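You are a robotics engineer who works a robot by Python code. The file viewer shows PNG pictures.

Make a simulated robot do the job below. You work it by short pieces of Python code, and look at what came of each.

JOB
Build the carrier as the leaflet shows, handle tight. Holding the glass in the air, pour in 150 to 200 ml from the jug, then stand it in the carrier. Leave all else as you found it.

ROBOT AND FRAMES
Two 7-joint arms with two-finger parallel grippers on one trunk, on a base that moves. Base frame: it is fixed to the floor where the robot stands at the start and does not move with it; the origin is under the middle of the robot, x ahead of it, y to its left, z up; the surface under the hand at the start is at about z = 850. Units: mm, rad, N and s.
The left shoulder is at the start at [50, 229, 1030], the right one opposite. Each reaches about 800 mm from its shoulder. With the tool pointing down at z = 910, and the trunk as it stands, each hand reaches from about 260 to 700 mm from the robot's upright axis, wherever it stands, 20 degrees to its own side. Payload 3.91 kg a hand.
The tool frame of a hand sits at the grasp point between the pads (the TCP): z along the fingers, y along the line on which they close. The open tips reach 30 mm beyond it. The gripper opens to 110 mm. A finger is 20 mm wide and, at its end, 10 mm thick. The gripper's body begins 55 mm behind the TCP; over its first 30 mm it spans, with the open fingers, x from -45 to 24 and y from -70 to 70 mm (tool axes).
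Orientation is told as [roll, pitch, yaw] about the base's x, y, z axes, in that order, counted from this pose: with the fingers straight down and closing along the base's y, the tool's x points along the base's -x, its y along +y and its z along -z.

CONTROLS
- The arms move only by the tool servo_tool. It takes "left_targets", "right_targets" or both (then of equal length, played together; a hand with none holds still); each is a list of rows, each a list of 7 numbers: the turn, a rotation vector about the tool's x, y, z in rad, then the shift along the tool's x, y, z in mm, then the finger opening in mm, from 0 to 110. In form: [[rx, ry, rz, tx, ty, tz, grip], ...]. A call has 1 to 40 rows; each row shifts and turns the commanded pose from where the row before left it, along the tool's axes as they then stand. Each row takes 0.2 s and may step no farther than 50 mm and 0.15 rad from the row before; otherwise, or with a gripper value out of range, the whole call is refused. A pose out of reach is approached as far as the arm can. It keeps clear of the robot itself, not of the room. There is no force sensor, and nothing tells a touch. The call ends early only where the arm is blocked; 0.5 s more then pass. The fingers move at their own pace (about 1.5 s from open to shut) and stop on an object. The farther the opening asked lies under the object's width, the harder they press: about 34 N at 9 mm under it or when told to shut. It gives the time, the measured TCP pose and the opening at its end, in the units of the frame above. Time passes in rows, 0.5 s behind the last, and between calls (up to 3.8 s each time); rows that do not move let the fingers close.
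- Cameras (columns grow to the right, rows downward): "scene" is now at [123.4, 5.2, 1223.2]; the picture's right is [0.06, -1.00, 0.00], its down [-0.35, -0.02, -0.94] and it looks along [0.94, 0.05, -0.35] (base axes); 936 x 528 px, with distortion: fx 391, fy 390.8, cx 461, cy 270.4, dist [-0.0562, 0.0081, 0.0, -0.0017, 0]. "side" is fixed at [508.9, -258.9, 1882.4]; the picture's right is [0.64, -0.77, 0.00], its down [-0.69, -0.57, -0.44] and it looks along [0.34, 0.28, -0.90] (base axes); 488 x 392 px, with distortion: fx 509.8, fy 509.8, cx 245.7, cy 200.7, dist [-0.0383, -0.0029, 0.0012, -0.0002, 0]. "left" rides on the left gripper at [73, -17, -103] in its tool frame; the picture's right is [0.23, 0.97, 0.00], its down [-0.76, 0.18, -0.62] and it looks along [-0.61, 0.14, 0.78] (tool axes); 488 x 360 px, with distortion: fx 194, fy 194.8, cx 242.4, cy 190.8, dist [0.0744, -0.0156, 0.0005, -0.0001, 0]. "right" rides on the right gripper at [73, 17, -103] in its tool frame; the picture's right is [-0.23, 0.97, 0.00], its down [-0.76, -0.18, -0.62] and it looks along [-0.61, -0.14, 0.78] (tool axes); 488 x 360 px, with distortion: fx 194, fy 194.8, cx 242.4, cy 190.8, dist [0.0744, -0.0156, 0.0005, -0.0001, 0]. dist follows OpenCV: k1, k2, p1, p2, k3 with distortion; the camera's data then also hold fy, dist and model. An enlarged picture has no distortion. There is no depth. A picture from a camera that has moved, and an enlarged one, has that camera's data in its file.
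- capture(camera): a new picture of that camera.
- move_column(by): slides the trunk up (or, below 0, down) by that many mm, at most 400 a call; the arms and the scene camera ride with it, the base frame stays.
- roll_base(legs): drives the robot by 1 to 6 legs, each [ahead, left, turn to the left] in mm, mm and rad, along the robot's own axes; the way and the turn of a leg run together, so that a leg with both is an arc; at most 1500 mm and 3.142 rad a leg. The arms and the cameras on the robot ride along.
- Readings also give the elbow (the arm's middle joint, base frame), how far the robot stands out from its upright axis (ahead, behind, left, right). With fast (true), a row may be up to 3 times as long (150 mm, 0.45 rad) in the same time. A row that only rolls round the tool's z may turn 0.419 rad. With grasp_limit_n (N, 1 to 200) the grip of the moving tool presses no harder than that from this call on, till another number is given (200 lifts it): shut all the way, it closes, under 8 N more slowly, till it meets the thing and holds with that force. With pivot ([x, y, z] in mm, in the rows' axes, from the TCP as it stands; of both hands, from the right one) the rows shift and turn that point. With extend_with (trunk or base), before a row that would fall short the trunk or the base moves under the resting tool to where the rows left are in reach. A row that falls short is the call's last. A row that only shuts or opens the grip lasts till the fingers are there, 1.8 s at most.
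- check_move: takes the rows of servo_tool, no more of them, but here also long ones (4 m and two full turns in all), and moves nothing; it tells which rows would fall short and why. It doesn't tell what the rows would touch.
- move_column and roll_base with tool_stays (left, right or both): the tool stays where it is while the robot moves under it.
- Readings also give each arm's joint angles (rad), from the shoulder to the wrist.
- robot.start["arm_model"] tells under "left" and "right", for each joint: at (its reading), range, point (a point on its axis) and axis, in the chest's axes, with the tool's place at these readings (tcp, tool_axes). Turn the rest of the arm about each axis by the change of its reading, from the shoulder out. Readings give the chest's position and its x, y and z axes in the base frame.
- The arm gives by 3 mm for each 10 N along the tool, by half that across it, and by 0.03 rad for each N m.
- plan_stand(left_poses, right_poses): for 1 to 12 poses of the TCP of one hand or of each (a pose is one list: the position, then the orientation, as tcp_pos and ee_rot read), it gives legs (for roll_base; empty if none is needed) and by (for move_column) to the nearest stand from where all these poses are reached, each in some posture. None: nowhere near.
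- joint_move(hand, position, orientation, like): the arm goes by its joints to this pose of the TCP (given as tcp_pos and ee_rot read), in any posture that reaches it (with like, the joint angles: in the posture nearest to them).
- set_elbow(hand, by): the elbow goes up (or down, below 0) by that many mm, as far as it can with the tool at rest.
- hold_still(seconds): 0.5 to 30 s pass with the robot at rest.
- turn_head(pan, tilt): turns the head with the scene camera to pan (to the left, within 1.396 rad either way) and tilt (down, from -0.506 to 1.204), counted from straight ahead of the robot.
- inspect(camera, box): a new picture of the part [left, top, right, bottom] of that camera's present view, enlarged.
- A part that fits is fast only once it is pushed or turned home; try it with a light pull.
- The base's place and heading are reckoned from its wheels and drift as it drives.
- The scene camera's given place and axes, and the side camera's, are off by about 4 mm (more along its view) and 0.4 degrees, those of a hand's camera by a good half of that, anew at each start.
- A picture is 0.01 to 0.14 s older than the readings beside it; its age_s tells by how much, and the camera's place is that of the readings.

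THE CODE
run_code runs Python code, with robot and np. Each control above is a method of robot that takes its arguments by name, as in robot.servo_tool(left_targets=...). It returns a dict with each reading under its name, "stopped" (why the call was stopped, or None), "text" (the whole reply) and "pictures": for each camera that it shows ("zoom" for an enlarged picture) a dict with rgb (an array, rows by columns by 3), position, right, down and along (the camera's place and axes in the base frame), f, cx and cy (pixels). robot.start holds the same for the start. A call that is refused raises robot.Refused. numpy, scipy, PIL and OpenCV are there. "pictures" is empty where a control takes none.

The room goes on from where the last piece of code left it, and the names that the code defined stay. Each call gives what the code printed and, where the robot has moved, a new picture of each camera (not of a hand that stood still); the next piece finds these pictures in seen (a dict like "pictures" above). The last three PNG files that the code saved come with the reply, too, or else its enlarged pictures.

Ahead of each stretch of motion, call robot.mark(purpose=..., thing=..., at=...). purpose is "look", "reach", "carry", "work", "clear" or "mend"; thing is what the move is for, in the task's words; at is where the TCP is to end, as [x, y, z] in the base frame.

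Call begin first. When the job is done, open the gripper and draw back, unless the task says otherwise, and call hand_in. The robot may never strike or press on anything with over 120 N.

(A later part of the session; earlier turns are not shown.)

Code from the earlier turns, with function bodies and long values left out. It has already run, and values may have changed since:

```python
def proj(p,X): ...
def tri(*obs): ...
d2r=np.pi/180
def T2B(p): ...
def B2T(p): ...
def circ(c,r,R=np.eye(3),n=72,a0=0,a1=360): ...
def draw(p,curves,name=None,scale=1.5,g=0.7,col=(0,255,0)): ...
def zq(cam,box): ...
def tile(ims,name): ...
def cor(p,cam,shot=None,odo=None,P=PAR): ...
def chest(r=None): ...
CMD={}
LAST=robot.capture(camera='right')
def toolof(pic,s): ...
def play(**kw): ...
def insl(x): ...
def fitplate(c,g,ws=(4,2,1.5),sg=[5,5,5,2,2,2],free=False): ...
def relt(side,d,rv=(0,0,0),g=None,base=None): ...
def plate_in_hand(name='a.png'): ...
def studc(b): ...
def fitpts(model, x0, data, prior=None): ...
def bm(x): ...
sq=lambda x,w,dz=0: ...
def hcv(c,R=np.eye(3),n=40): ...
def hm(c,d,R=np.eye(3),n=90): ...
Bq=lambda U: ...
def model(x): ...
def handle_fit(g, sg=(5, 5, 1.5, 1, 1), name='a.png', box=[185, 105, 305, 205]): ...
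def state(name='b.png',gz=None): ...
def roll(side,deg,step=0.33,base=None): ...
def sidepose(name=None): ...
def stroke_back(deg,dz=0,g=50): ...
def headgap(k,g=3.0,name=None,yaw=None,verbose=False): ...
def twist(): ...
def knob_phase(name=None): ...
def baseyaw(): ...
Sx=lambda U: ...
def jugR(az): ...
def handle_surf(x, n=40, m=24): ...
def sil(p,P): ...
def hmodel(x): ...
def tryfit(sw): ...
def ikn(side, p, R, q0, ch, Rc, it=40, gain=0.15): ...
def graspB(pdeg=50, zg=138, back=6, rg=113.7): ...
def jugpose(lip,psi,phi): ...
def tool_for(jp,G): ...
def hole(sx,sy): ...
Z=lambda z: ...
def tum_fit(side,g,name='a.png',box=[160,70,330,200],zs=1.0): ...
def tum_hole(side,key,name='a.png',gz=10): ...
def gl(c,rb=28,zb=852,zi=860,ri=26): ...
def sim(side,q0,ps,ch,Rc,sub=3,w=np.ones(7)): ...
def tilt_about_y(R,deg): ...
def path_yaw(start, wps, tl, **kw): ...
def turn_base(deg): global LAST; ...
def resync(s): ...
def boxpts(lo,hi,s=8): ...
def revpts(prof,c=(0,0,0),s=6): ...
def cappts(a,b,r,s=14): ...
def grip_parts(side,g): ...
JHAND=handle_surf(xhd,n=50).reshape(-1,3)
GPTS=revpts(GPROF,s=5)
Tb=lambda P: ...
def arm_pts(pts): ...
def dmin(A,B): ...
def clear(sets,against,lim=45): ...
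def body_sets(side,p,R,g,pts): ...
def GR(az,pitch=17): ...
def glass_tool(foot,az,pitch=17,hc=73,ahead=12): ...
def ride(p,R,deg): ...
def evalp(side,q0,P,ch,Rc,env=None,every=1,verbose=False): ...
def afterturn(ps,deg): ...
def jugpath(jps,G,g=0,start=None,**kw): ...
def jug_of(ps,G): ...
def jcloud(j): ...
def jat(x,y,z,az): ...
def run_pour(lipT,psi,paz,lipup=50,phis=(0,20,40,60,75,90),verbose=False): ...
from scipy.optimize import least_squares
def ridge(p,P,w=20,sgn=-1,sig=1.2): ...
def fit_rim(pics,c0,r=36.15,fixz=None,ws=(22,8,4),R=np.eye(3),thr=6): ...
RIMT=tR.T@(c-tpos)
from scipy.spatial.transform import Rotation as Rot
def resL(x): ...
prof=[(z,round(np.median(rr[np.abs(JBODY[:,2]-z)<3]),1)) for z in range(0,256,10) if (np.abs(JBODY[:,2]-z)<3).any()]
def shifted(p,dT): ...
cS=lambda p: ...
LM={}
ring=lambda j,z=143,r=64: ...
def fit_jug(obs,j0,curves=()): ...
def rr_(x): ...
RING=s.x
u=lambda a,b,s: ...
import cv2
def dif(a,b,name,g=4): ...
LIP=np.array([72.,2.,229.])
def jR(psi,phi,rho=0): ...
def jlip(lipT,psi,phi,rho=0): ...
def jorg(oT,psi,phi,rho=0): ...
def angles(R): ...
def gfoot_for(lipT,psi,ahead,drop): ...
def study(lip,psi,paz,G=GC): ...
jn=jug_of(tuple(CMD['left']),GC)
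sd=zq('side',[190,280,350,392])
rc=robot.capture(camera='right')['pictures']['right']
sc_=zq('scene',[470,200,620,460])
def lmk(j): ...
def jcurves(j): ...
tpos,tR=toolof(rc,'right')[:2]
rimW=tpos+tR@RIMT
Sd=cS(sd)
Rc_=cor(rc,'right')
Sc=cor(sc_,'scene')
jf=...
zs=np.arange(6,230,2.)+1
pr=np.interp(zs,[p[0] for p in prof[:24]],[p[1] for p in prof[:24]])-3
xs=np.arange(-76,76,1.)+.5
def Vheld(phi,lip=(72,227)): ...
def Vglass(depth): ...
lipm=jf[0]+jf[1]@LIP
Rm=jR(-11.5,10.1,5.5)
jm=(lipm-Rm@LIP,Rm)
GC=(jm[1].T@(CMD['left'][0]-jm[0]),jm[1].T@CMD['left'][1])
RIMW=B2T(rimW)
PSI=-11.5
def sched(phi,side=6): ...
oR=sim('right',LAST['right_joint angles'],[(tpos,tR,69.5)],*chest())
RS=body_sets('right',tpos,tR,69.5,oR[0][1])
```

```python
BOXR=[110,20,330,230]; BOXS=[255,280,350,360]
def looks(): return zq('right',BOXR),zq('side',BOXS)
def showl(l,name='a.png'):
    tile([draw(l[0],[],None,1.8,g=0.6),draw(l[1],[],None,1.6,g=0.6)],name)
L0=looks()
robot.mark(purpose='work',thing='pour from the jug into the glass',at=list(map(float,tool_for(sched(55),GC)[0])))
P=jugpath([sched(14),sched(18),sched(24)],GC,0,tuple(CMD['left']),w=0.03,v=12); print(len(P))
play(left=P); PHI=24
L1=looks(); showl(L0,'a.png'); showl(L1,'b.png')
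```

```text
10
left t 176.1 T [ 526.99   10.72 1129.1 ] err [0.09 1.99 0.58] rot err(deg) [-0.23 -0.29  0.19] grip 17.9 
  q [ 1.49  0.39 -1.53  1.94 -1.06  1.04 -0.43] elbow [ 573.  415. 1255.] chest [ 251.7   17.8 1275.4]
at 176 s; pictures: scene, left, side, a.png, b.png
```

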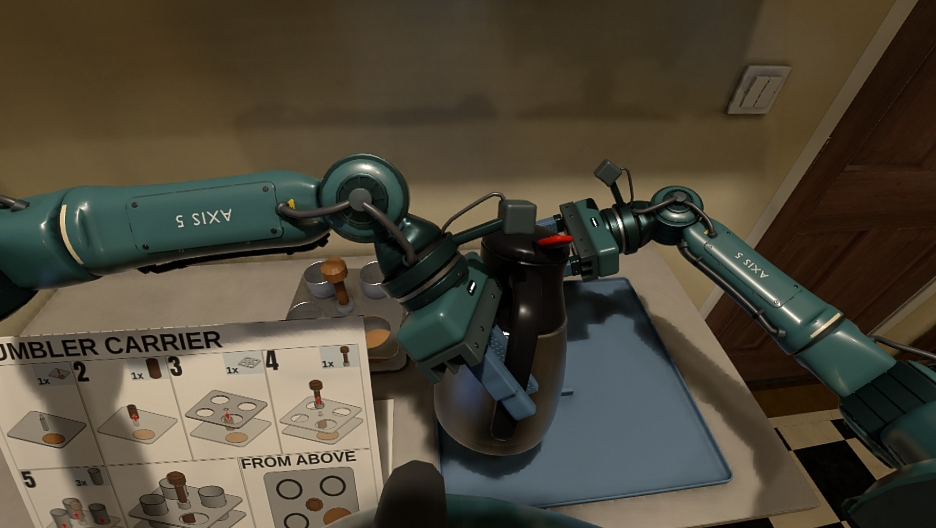

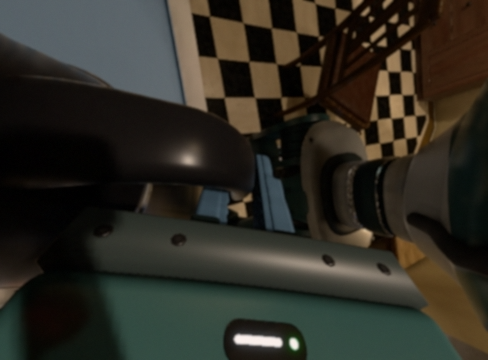

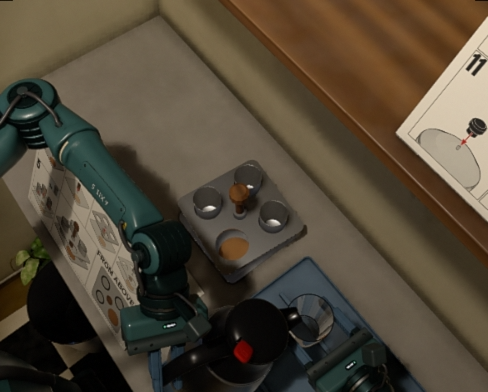

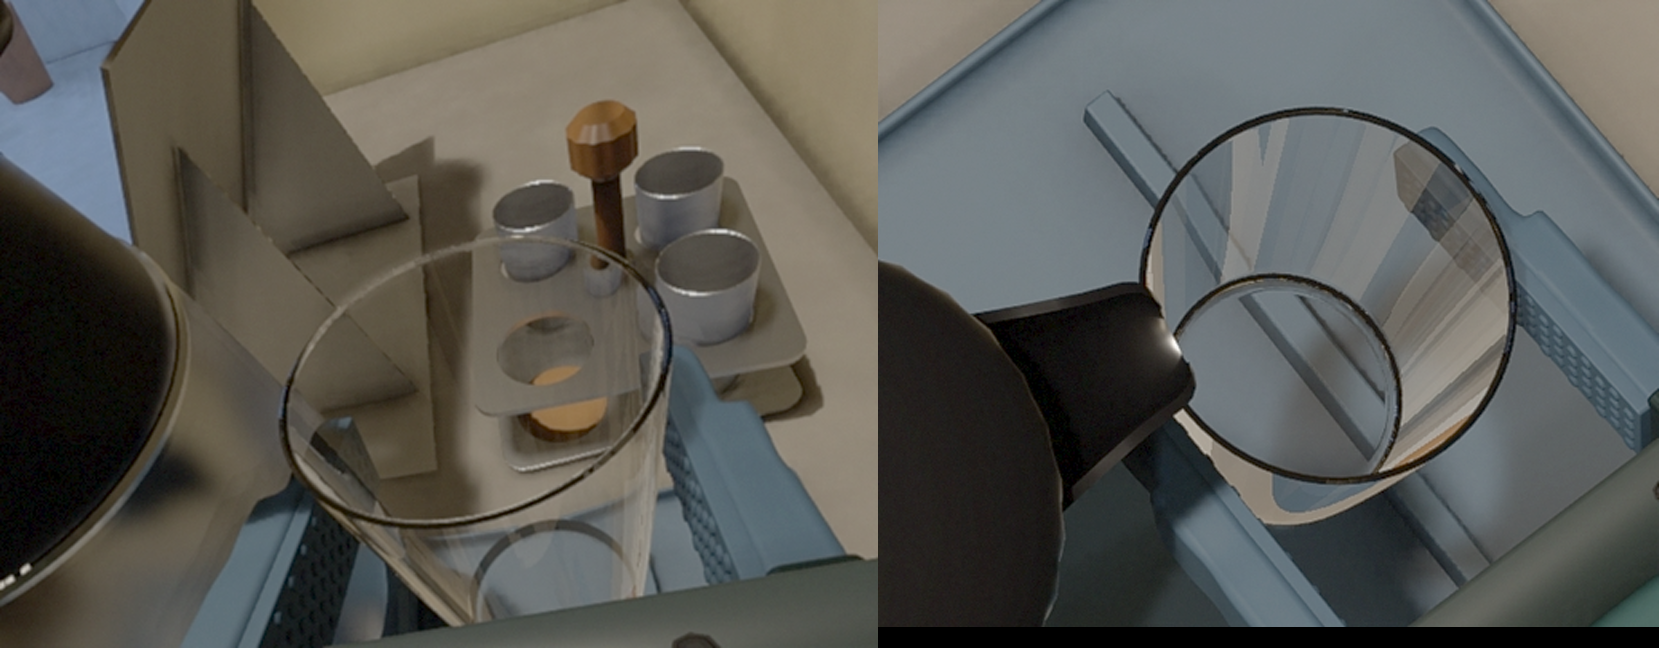

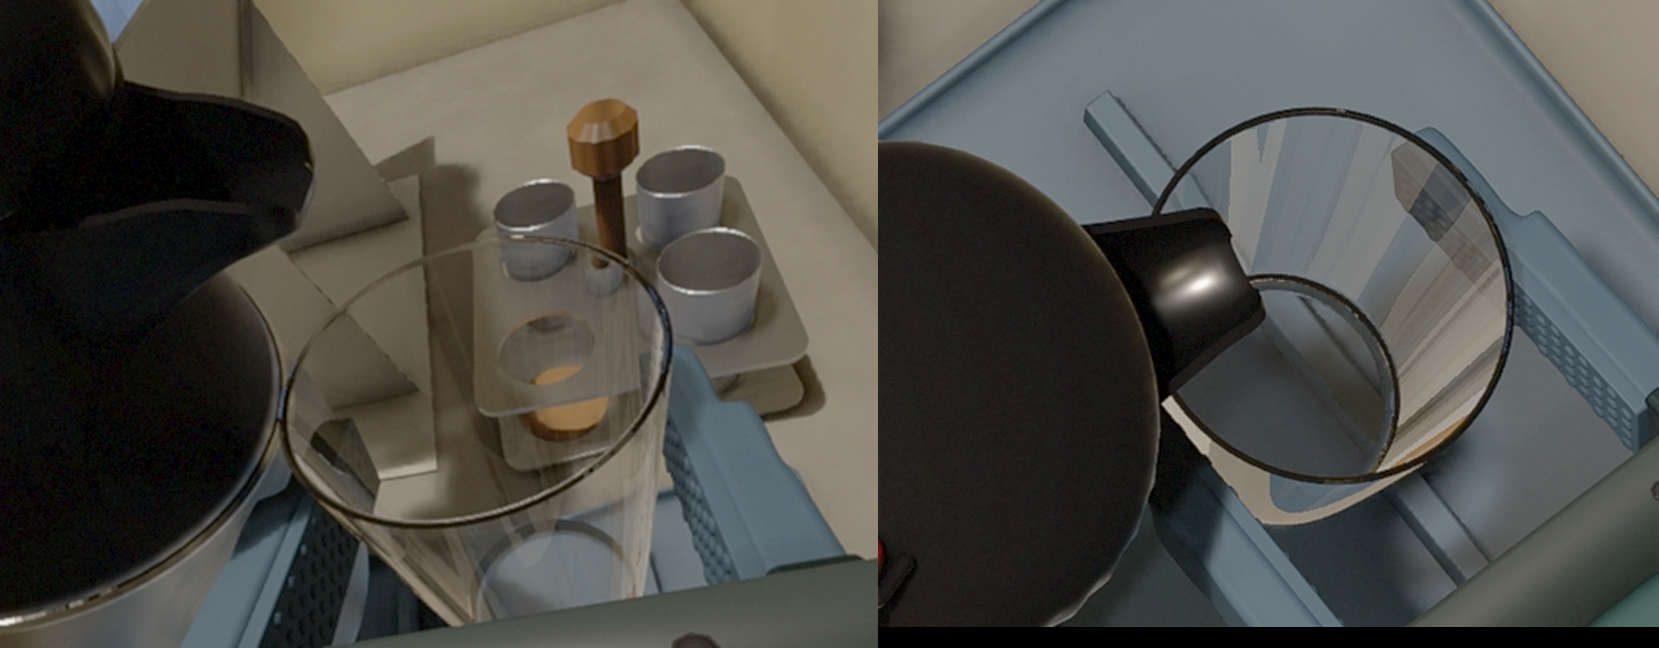

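```python
def liprel(l,uR,uS):
    pr_=cor(l[0],'right'); ps_=cS(l[1]); tpo,tRo=toolof(l[0],'right')[:2]; rw=tpo+tRo@RIMT
    # align the side camera on the rim
    rs=fit_rim([ps_],rw,fixz=rw[2],ws=(10,5)); ps_=dict(ps_); ps_['position']=ps_['position']+(rw-rs)
    X=[tri((pr_,np.array(a)),(ps_,np.array(b))) for a,b in zip(uR,uS)]
    print([ (B2T(x[0]-rw).round(1),np.round(x[1],1)) for x in X]); return B2T(np.mean([x[0] for x in X],axis=0)-rw)
m=liprel(L1,[u(303,128,1.8),u(298,214,1.8)],[u(1220-878,212,1.6),u(1263-878,316,1.6)])
j=sched(24); print('measured',m.round(1),'planned',(B2T(j[0]+j[1]@(LM['spN']+LM['spF'])/2)-RIMW).round(1))
draw(cor(L1[0],'right'),jcurves(j),'a.png',2,g=0.45)
```

```text
[ 742.1  -51.  1103.8] res 0.37 62
[(array([-14.8,  19.4,  36. ]), array([0.1, 0.1])), (array([-18. ,   1. ,  31.5]), array([1.9, 1.9]))]
measured [-16.4  10.2  33.8] planned [-17.7  10.   30.1]
at 176 s; pictures: a.png
```

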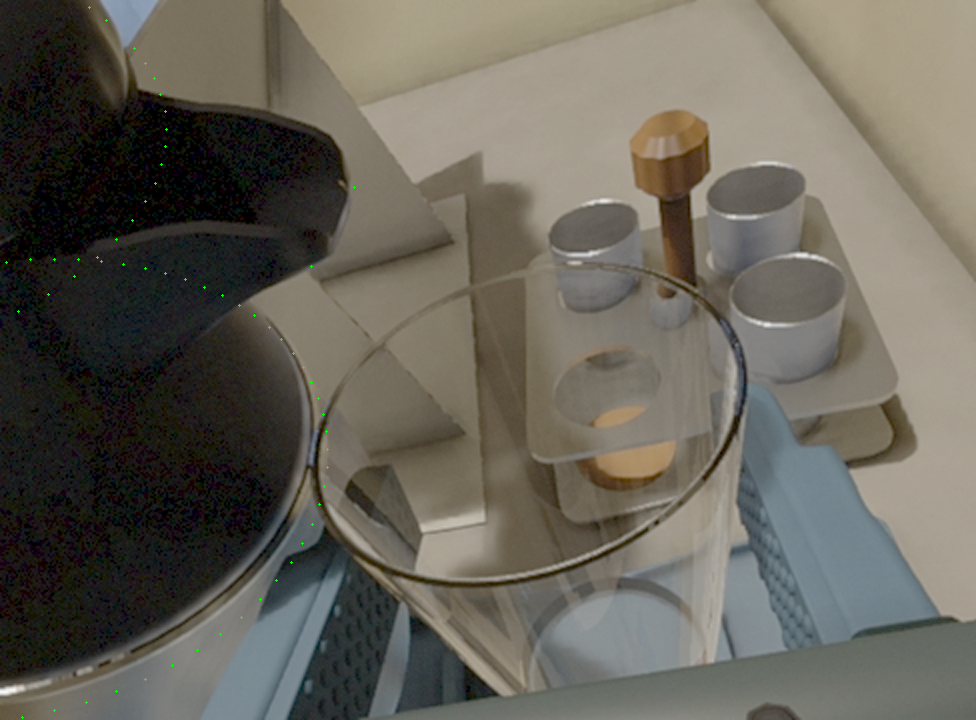

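```python
GC0=GC; RVC=np.array([0,0,-11.4]); DL=np.zeros(3)
def Gw(w):
    f=np.clip((18.4-w)/3.9,-0.3,1.1); return (GC0[0],GC0[1]@Rot.from_rotvec(RVC*f*d2r).as_matrix())
def side_bias(w): return 6*np.clip((w-14.5)/3.9,0,1)
def tilt_to(phi,wrate=0.04,quiet=False):
    global PHI
    w=LAST['left_grip_width']; G=Gw(w); j=sched(phi,side_bias(w)); j=(j[0]+T2B(DL),j[1])
    P=jugpath([j],G,0,tuple(CMD['left']),w=wrate,v=14); play(left=P,quiet=True); PHI=phi
    if not quiet: print('phi',phi,'rows',len(P),'t',LAST['clock'],'grip',w,'->',LAST['left_grip_width'],LAST['stopped'] if 'stopped' in LAST else '')
def hp(p):
    g=p['rgb'].astype(np.float32); g=g/g.mean(); return cv2.GaussianBlur(g,(0,0),1.5)-cv2.GaussianBlur(g,(0,0),6)
MR=np.zeros(L1[0]['rgb'].shape[:2],np.uint8); cv2.fillPoly(MR,[(np.array([[440,540],[560,515],[630,485],[630,585],[480,610]])/1.8).astype(np.int32)],1)
def change(a,b): 
    d=np.abs(hp(a[0])-hp(b[0])).max(2)[MR>0]; return round(float(np.percentile(d,98)),3)
print(change(L0,L1),change(L1,looks()))
Lp=L1; HIST=[(24,L1)]
for f in (33,39.5,44):
    tilt_to(f); Ln=looks(); c=change(Lp,Ln); print(' change',c); HIST.append((f,Ln)); Lp=Ln
    if c>0.05 or abs(LAST['left_grip_width']-17.9)>1.0: break
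showl(Ln)
```

```text
0.294 0.019
phi 33 rows 6 t 177.7 grip 17.9 -> 15.7 None
 change 0.3
at 178 s; pictures: scene, left, side, a.png
```

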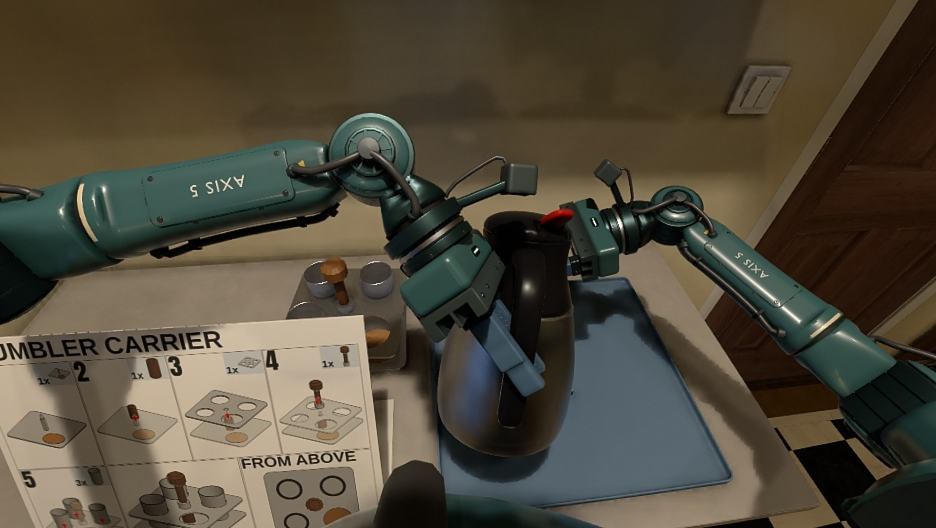

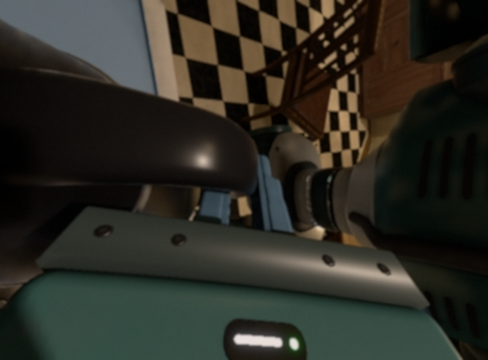

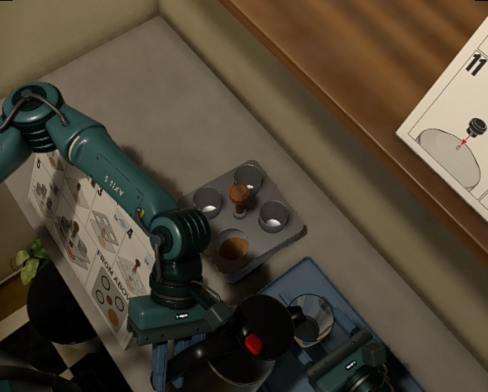

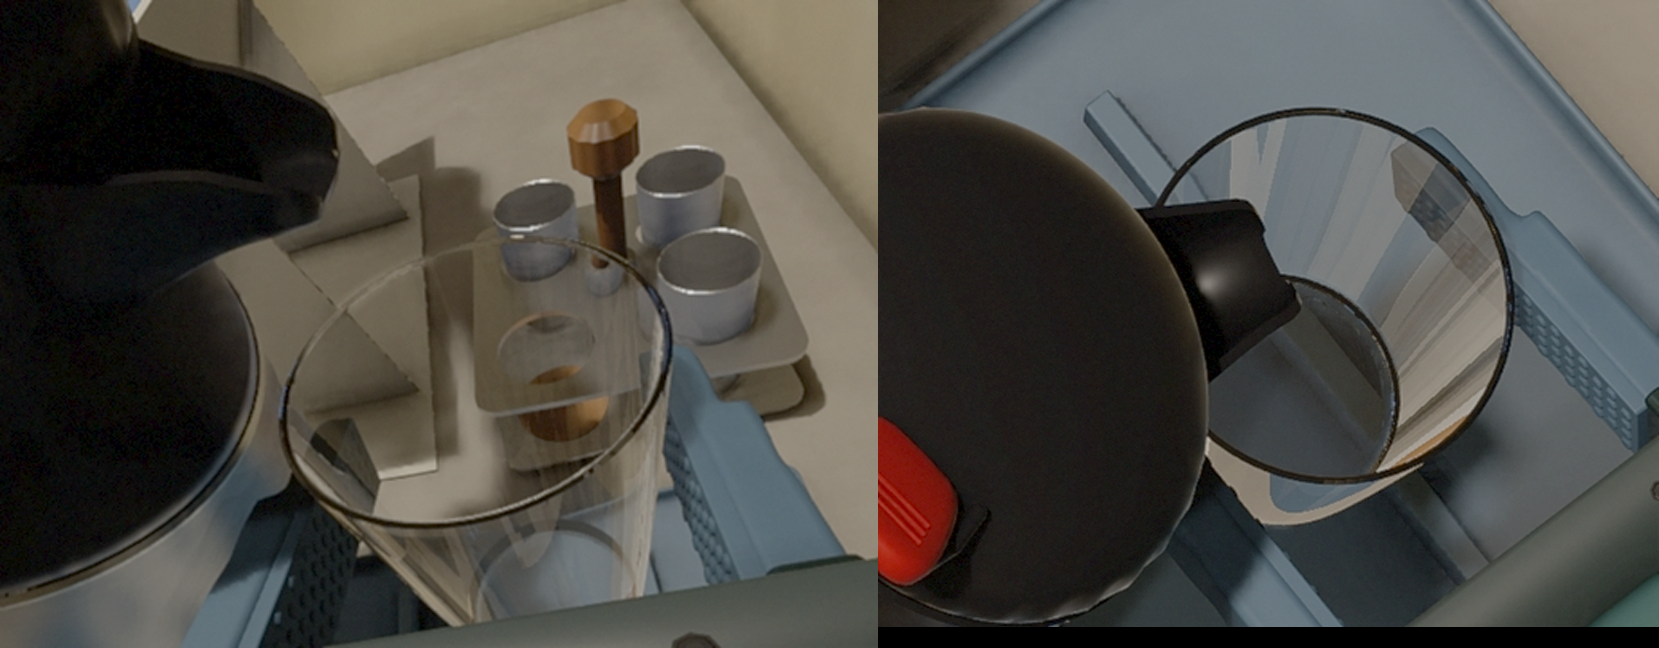

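```python
SPM=(LM['spN']+LM['spF'])/2
m=liprel(Ln,[u(326,110,1.8),u(320,211,1.8)],[u(1250-878,202,1.6),u(1298-878,310,1.6)])
for w in (17.9,16.8,15.7):
    j=jug_of(tuple(CMD['left']),Gw(w)); print(w,'model',(B2T(j[0]+j[1]@SPM)-RIMW).round(1),angles(j[1]).round(1))
print('measured',m.round(1))
j=jug_of(tuple(CMD['left']),Gw(15.7))
a=draw(cor(robot.capture(camera='right')['pictures']['right'],'right'),jcurves(j),None,1.6,g=0.45); b=draw(cor(zq('scene',[420,190,620,470]),'scene'),jcurves(j),None,1.1,g=0.5); tile([a,b],'a.png')
```

```text
[ 742.1  -51.  1103.7] res 0.32 59
[(array([-9.7, 17.2, 38.2]), array([0.2, 0.2])), (array([-13. ,  -2.6,  33.1]), array([1.3, 1.3]))]
17.9 model [-12.6   8.2  26. ] [-11.5  33.    4.2]
16.8 model [-13.8   0.4  33.6] [-14.4  30.9   2.6]
15.7 model [-15.4  -7.   41.3] [-17.1  28.8   1.2]
measured [-11.3   7.3  35.7]
at 178 s; pictures: a.png
```

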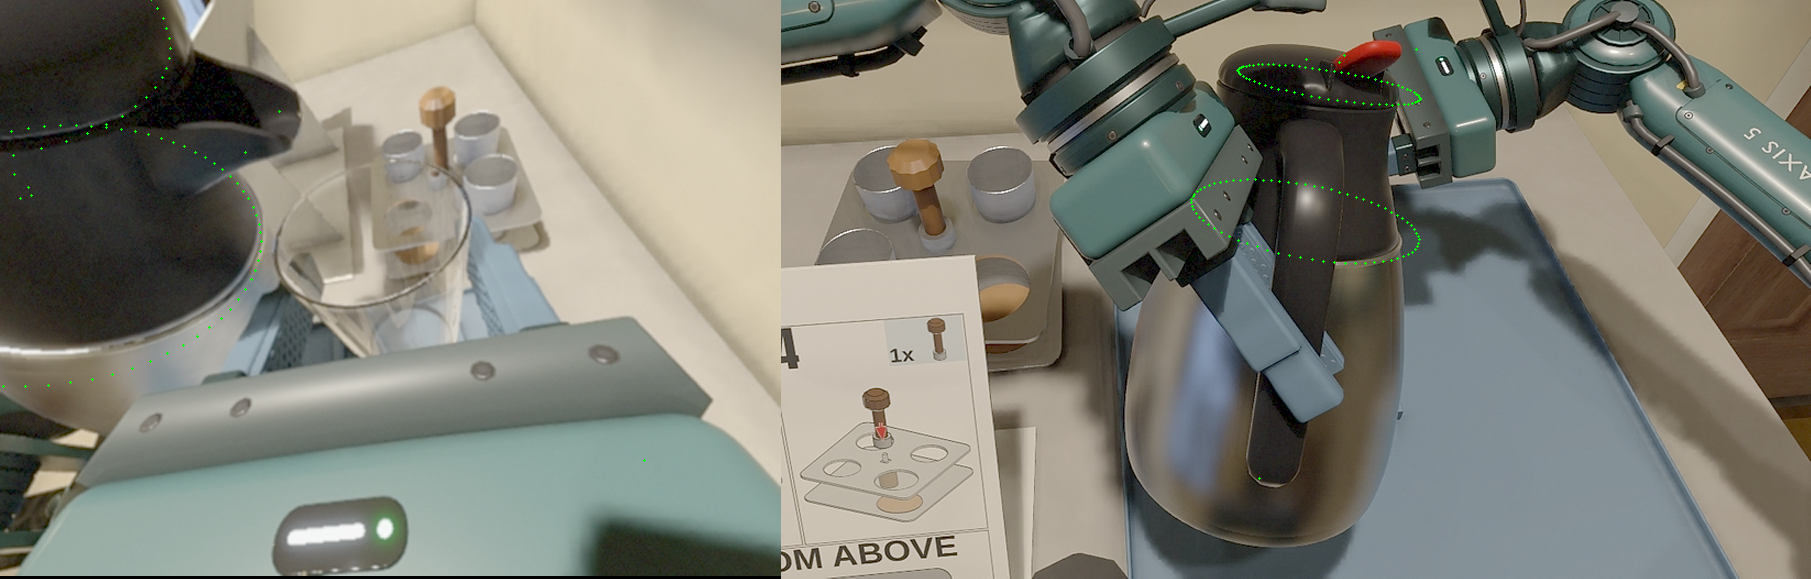

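```python
def regrip_from(m,G):
    # smallest turn about the TCP that puts the spout where it was measured
    pT,RT=CMD['left'][0],CMD['left'][1]; j=jug_of((pT,RT),G)
    a=j[0]+j[1]@SPM-pT; b=T2B(RIMW+m)-pT
    dR=Rot.align_vectors([b],[a])[0].as_matrix(); Rn=dR@j[1]; on=T2B(RIMW+m)-Rn@SPM
    print('now',angles(Rn).round(1),'length change',(np.linalg.norm(b)-np.linalg.norm(a)).round(1))
    return (Rn.T@(pT-on),Rn.T@RT)
GN=regrip_from(m,Gw(17.9))
def tilt_to(phi,wrate=0.04,side=2):
    global PHI
    w=LAST['left_grip_width']; j=sched(phi,side); j=(j[0]+T2B(DL),j[1])
    P=jugpath([j],GN,0,tuple(CMD['left']),w=wrate,v=14); play(left=P,quiet=True); PHI=phi
    print('phi',phi,'rows',len(P),'t',LAST['clock'],'grip',w,'->',LAST['left_grip_width'],LAST['stopped'])
tilt_to(39); Ln=looks(); showl(Ln)
```

```text
now [-11.7  30.3   4.1] length change 0.4
phi 39 rows 6 t 179.3 grip 15.7 -> 14.6 None
at 179 s; pictures: scene, left, side, a.png
```

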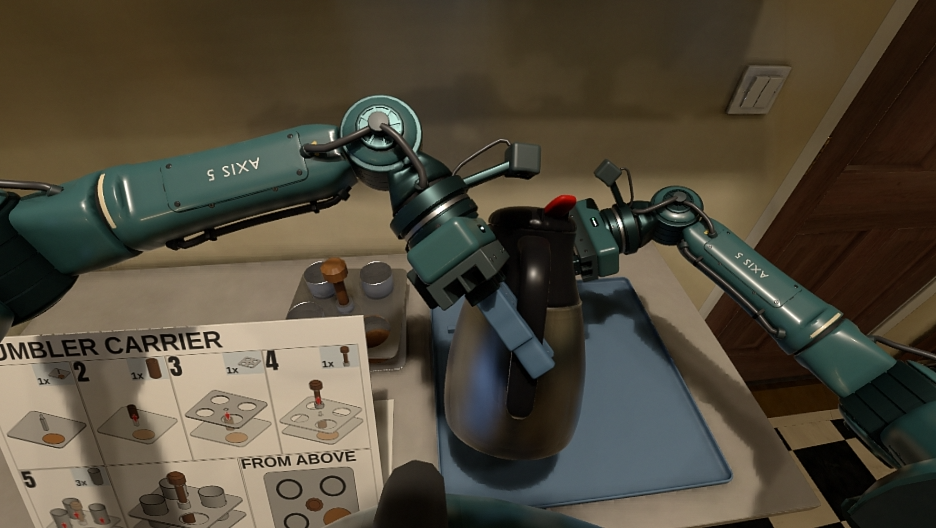

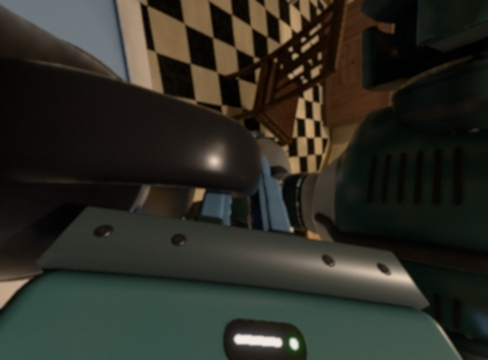

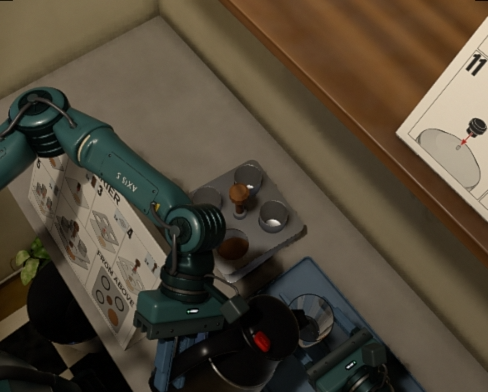

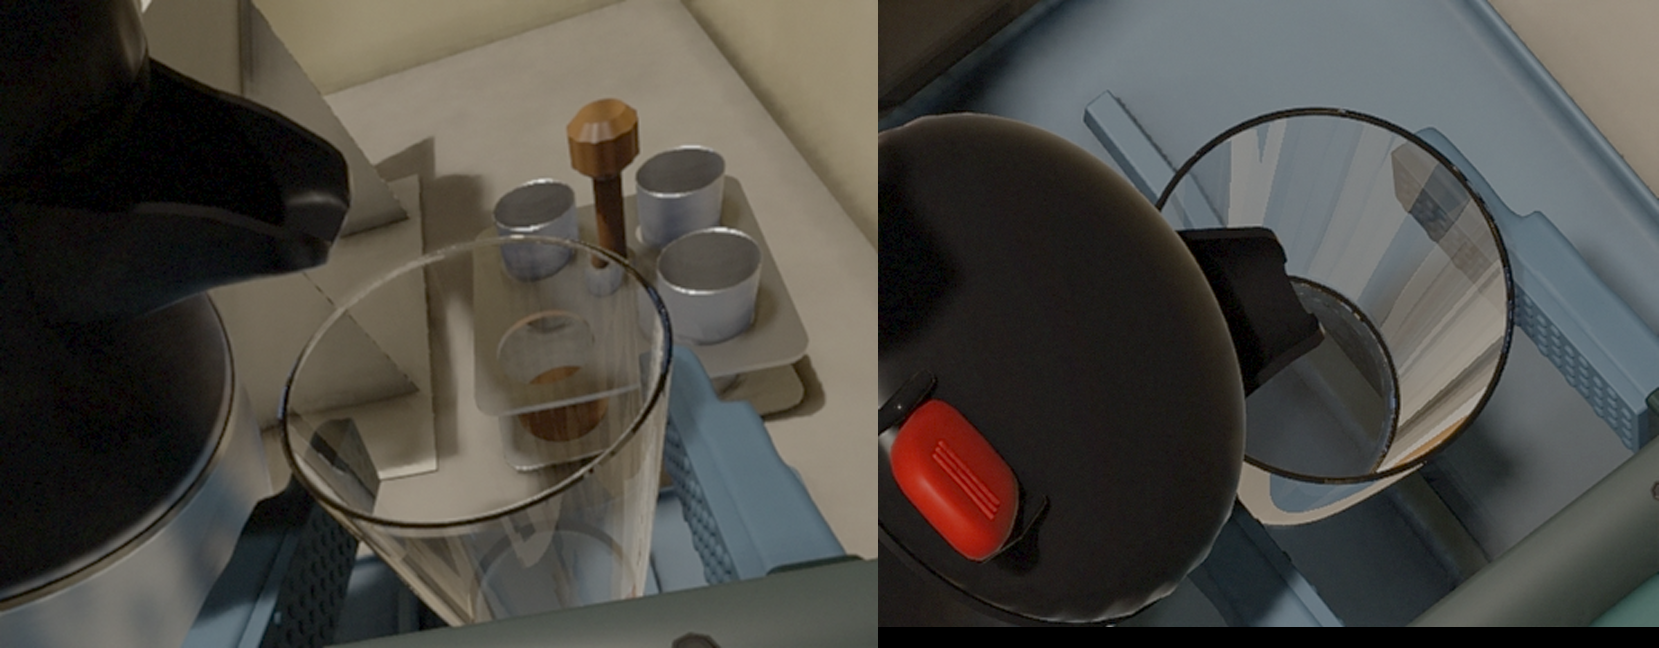

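```python
m=liprel(Ln,[u(338,161,1.8),u(331,256,1.8)],[u(1276-878,231,1.6),u(1322-878,338,1.6)]); print(m.round(1))
GN=regrip_from(m,GN)
tilt_to(44.5); Ln=looks(); showl(Ln)
```

```text
[ 742.1  -51.  1103.7] res 0.27 56
[(array([-8.9, 10.3, 34.1]), array([0.8, 0.8])), (array([-12.3,  -9. ,  30. ]), array([1.1, 1.1]))]
[-10.6   0.7  32. ]
now [-12.7  36.8   3.2] length change 0.9
phi 44.5 rows 5 t 181.3 grip 14.6 -> 14.3 None
at 181 s; pictures: scene, left, side, a.png
```

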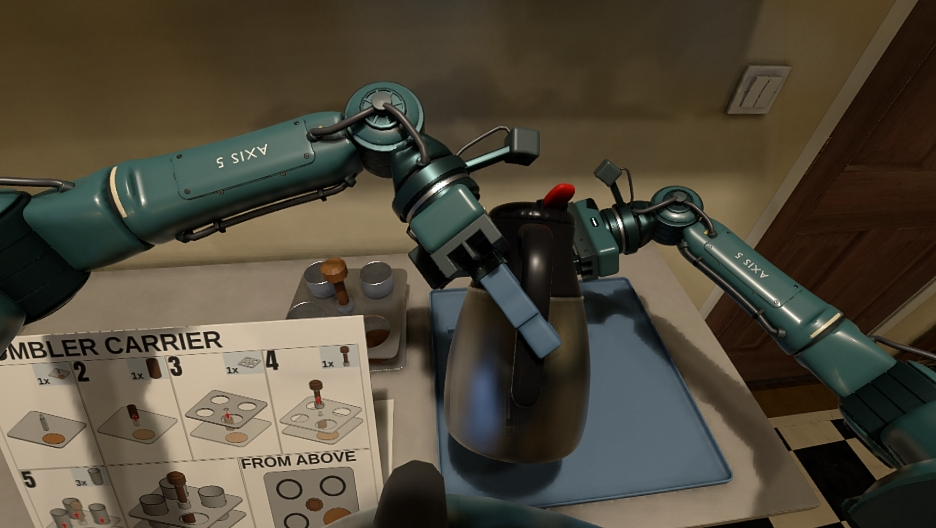

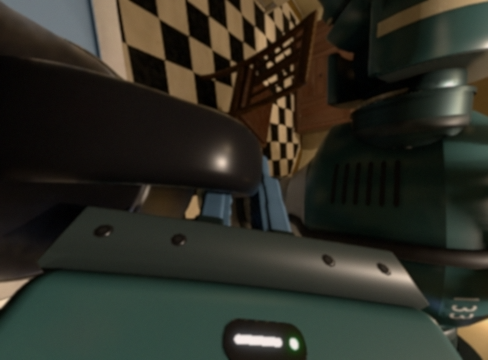

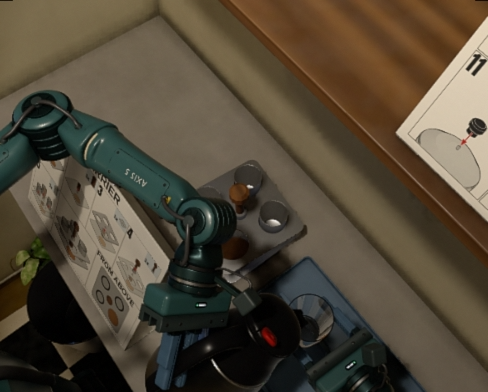

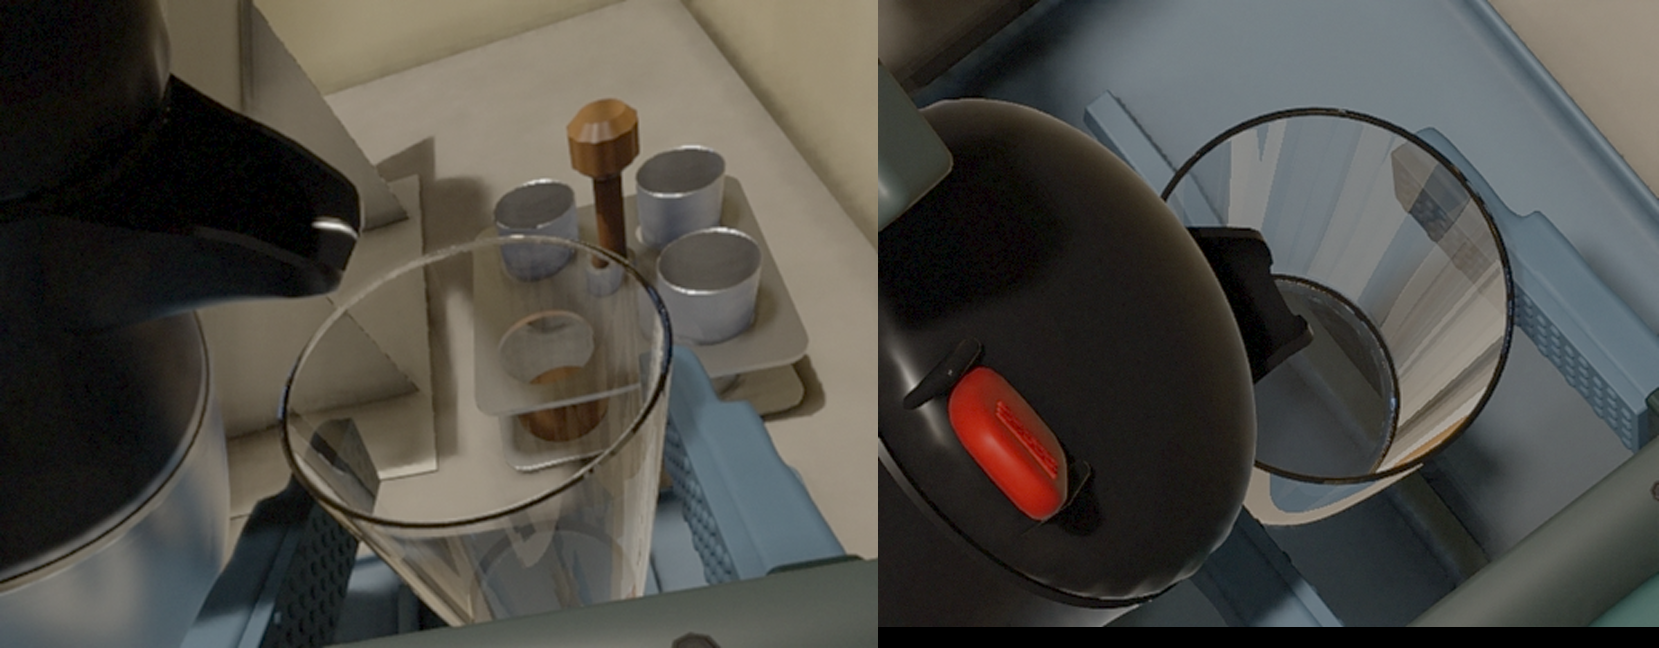

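```python
MR=np.zeros(L1[0]['rgb'].shape[:2],np.uint8); cv2.fillPoly(MR,[(np.array([[335,345],[400,300],[465,290],[470,500],[400,505],[380,420]])/1.8).astype(np.int32)],1)
MF=np.zeros_like(MR); cv2.fillPoly(MF,[(np.array([[490,560],[560,535],[615,550],[620,585],[490,605]])/1.8).astype(np.int32)],1)
def change(a,b):
    d=np.abs(hp(a[0])-hp(b[0])).max(2)[MR>0]
    ca,cb=[x[0]['rgb'][MF>0].mean(0) for x in (a,b)]
    return round(float(np.percentile(d,99)),3), round(float(np.abs(ca/ca.sum()-cb/cb.sum()).max()),3)
Lp=Ln
for f in (48,51,53.6,56,58.2,60.3,62.4,64.5):
    tilt_to(f,wrate=0.03); Ln=looks(); c=change(Lp,Ln); print(' change',c); Lp=Ln
    if c[0]>0.07 or c[1]>0.015: break
showl(Ln)
```

```text
phi 48 rows 4 t 182.3 grip 14.3 -> 14.2 None
 change (0.086, 0.0)
at 182 s; pictures: scene, left, side, a.png
```

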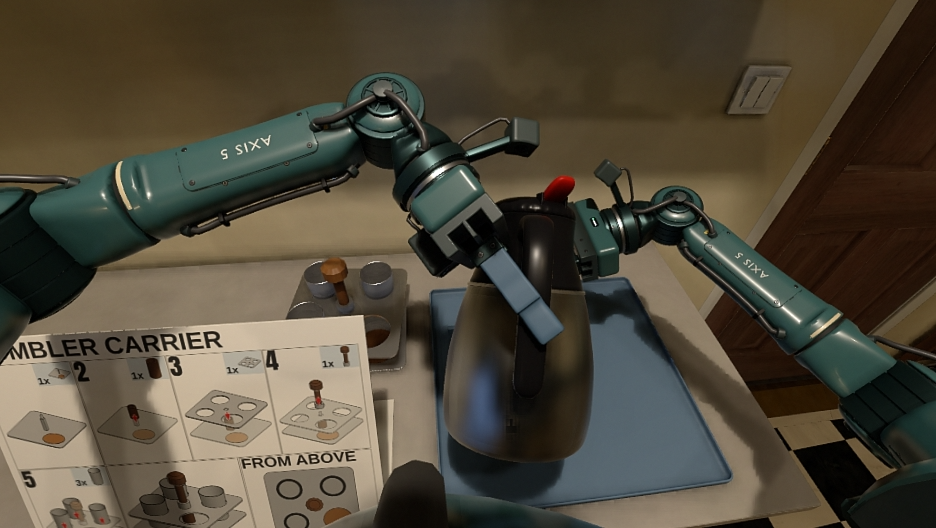

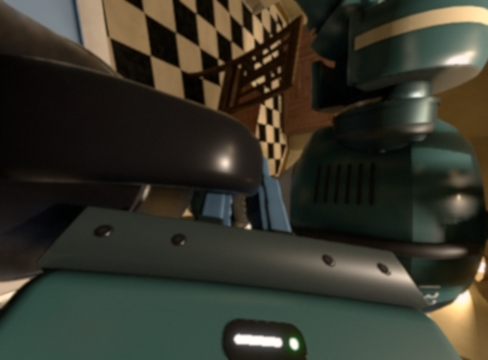

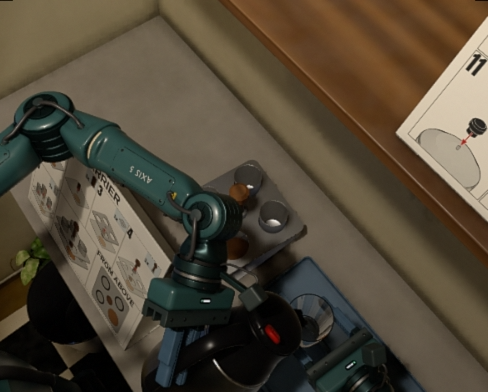

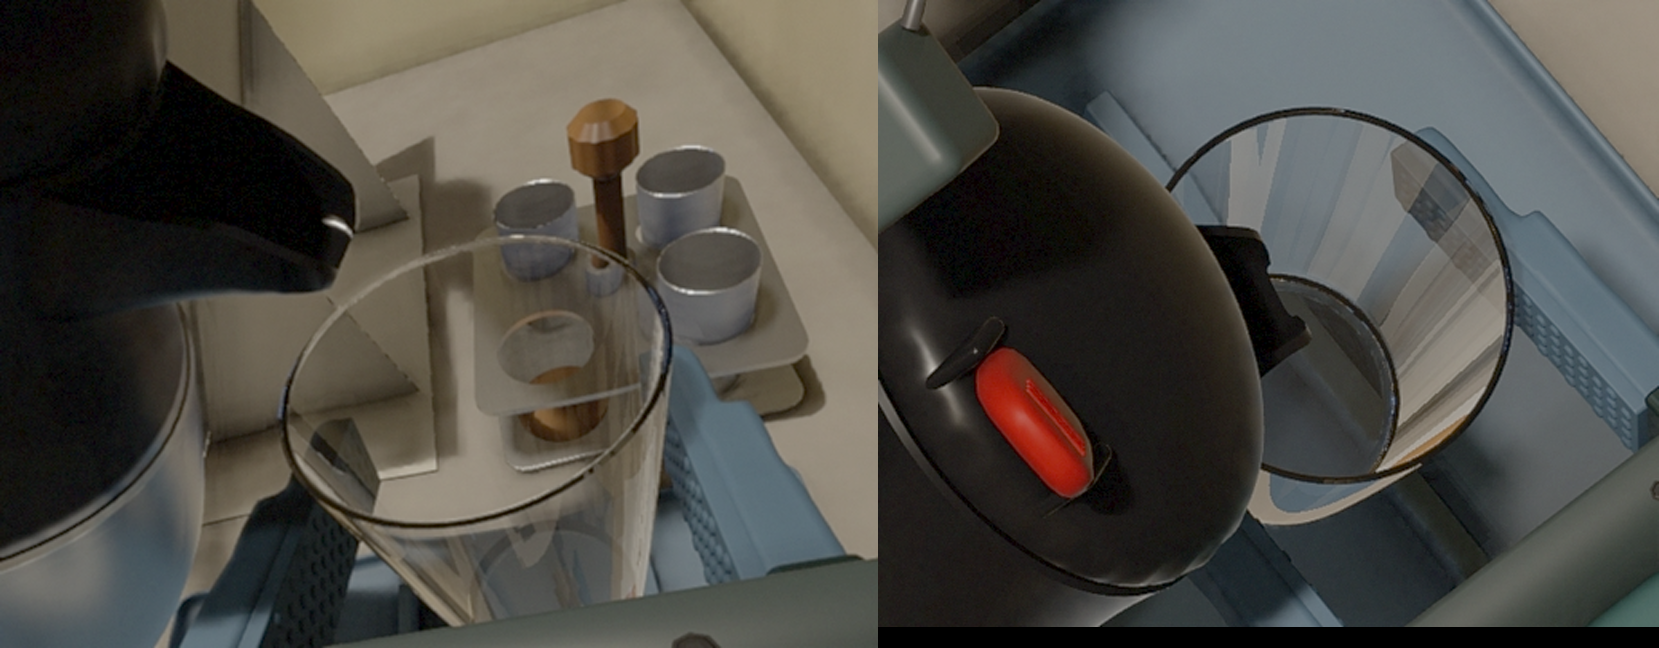

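```python
MR=np.zeros(L1[0]['rgb'].shape[:2],np.uint8); cv2.fillPoly(MR,[(np.array([[325,335],[380,295],[415,290],[425,400],[420,455],[385,440]])/1.8).astype(np.int32)],1)
print(change(HIST[-1][1],Ln),change(L1,Ln))
Lp=Ln
for f in (51,53.6,56,58.2,60.3,62.4,64.5):
    tilt_to(f,wrate=0.03); Ln=looks(); c=change(Lp,Ln); print(' change',c); Lp=Ln
    if c[0]>0.09 or c[1]>0.012: break
showl(Ln)
```

```text
(0.072, 0.022) (0.138, 0.029)
phi 51 rows 4 t 183.5 grip 14.2 -> 14.1 None
 change (0.03, 0.001)
phi 53.6 rows 4 t 184.6 grip 14.1 -> 13.8 None
 change (0.043, 0.0)
phi 56 rows 3 t 185.6 grip 13.8 -> 13.8 None
 change (0.048, 0.001)
phi 58.2 rows 3 t 186.8 grip 13.8 -> 13.8 None
 change (0.031, 0.0)
phi 60.3 rows 3 t 187.9 grip 13.8 -> 13.8 None
 change (0.024, 0.001)
phi 62.4 rows 3 t 189.0 grip 13.8 -> 13.8 None
 change (0.028, 0.001)
phi 64.5 rows 3 t 190.1 grip 13.8 -> 13.8 None
 change (0.028, 0.003)
at 190 s; pictures: scene, left, side, a.png
```

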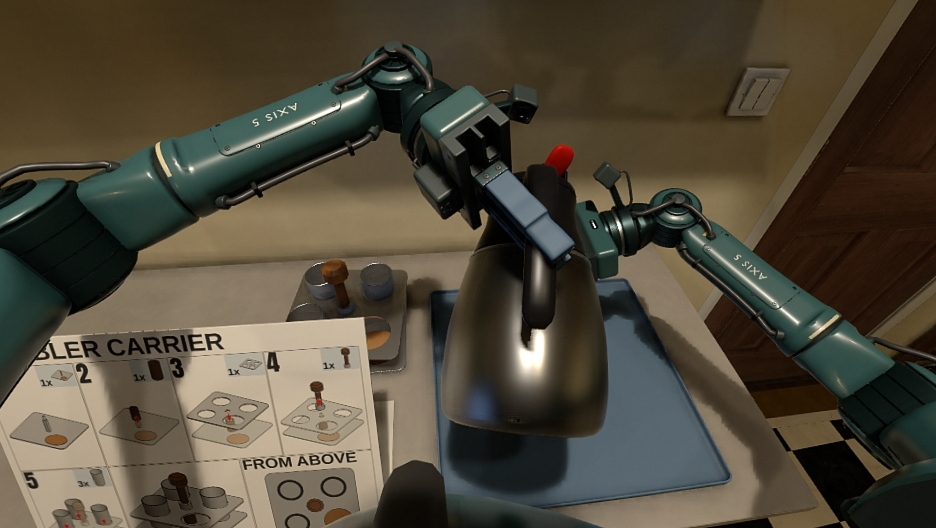

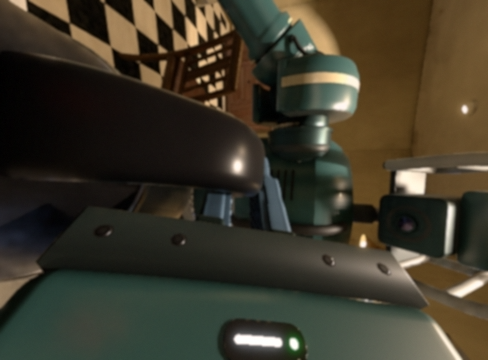

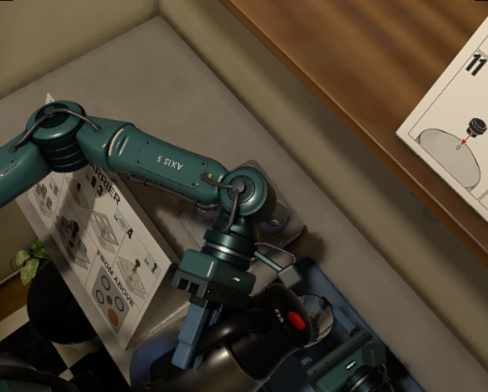

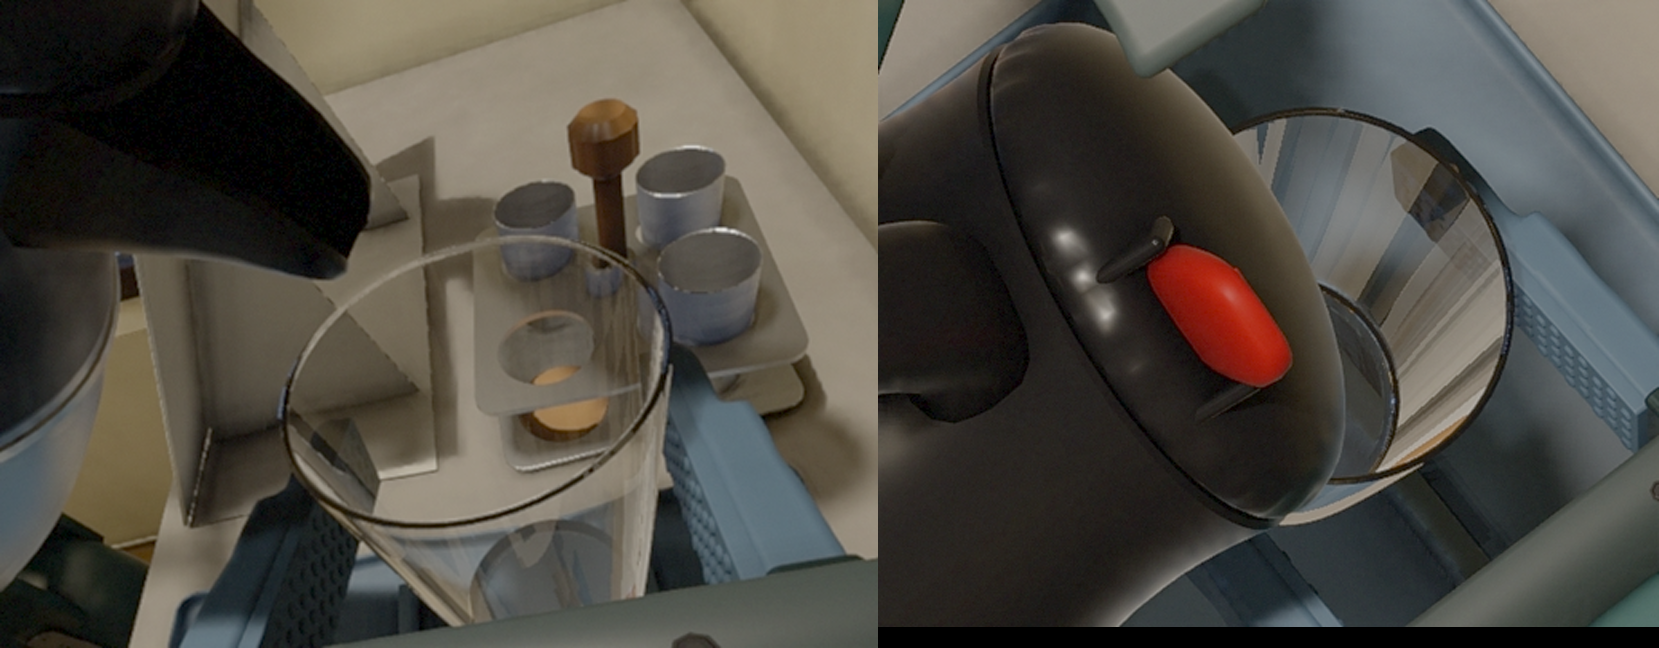

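```python
j=jug_of(tuple(CMD['left']),GN)
pr_=cor(Ln[0],'right'); ps_=cS(Ln[1]); tpo,tRo=toolof(Ln[0],'right')[:2]; rw=tpo+tRo@RIMT
pr_=dict(pr_); pr_['position']=pr_['position']+(T2B(RIMW)-rw); ps_=shifted(ps_,RIMW-np.array([742.1,-51,1103.7]))
v=lambda a,b: u(a-878,b,1.6)
def mk(x):
    dR=Rot.from_rotvec(T2B(x[:3])*d2r).as_matrix(); pT=CMD['left'][0]; return (pT+dR@(j[0]-pT)+T2B(x[3:]),dR@j[1])
def res(x):
    k=mk(x); o=[proj(pr_,(k[0]+k[1]@LM['spN'])[None])[0]-u(369,190,1.8),proj(pr_,(k[0]+k[1]@LM['spF'])[None])[0]-u(345,268,1.8)]
    c=proj(ps_,circ(k[0]+k[1]@np.array([0,0,230]),47.5,k[1],n=1440)); o.append([np.linalg.norm(c-q,axis=1).min()*.5 for q in (v(987,90),v(1010,220),v(1080,360),v(1170,470),v(1250,520))])
    o.append(x[3:]*1.5); o.append(x[:3]*.3); return np.concatenate(o)
s=least_squares(res,np.zeros(6),diff_step=1e-3); k=mk(s.x); print(s.x.round(1),s.fun.round(1))
print('spout rel rim',(B2T(k[0]+k[1]@SPM)-RIMW).round(1),'model',(B2T(j[0]+j[1]@SPM)-RIMW).round(1),angles(k[1]).round(1))
a=draw(pr_,jcurves(k),None,1.6,g=0.5); b=draw(ps_,jcurves(k),None,1.4,g=0.5); tile([a,b],'a.png')
print(LAST['left_joint angles'],B2T(LAST['left_elbow']))
```

```text
[ 4.4 -0.2  0.7 -2.4  0.4  0.2] [-0.3  3.   0.6 -2.8  0.4  3.3  1.9  2.2  0.4 -3.5  0.7  0.3  1.3 -0.1  0.2]
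spout rel rim [-12.8  17.1  19.7] model [-11.4   4.7  21.4] [-1.5 64.8 13.3]
[1.473, 0.183, -1.349, 1.379, -0.422, 1.497, -0.173] [ 587.94  350.85 1255.9 ]
at 190 s; pictures: a.png
```

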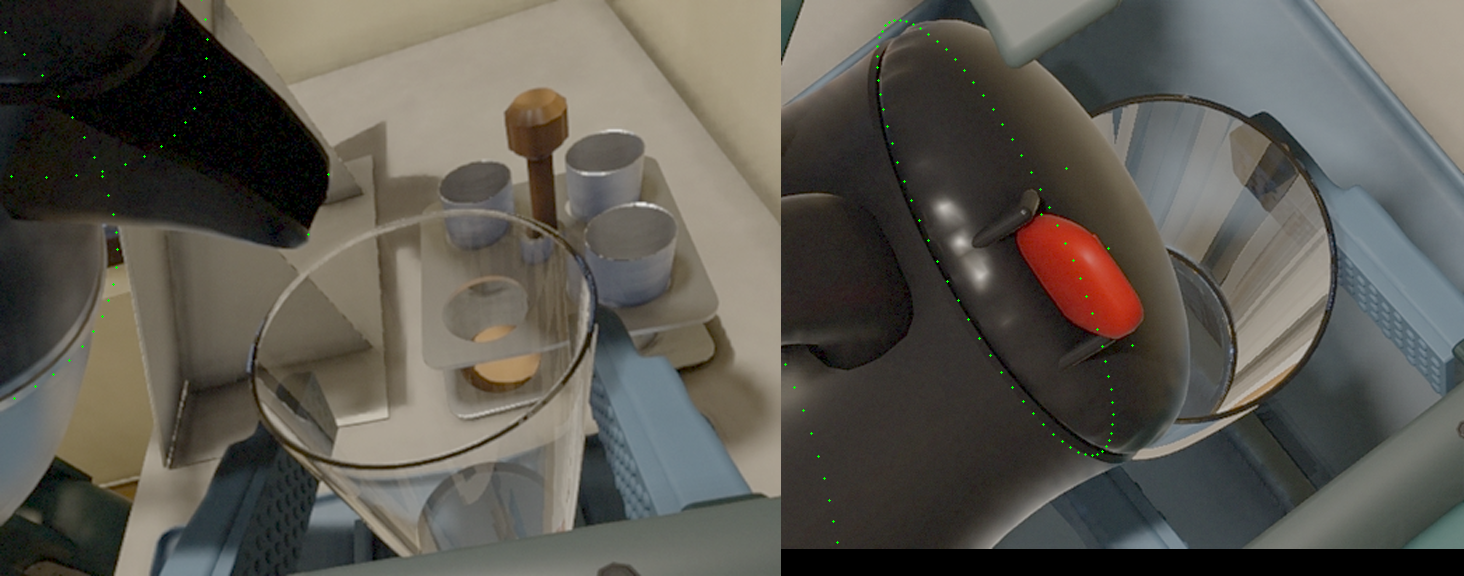

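```python
sc_=zq('scene',[420,130,640,450]); sd=zq('side',[150,265,340,392]); lc=robot.capture(camera='left')['pictures']['left']; rc=robot.capture(camera='right')['pictures']['right']
Sc=cor(sc_,'scene'); Sd=shifted(cS(sd),RIMW-np.array([742.1,-51,1103.7])); Rc_=shifted(cor(rc,'right'),RIMW-B2T(rw))
hd=lambda k: JHAND[::3]@k[1].T+k[0]
draw(Sc,jcurves(j)+[hd(j),ring(j,8,71.5)],'a.png',1.7,g=0.5); draw(Sd,jcurves(j)+[hd(j)],'b.png',2.2,g=0.45); draw(Rc_,jcurves(j),'c.png',2.2,g=0.45)
```

```text
at 190 s; pictures: a.png, b.png, c.png
```

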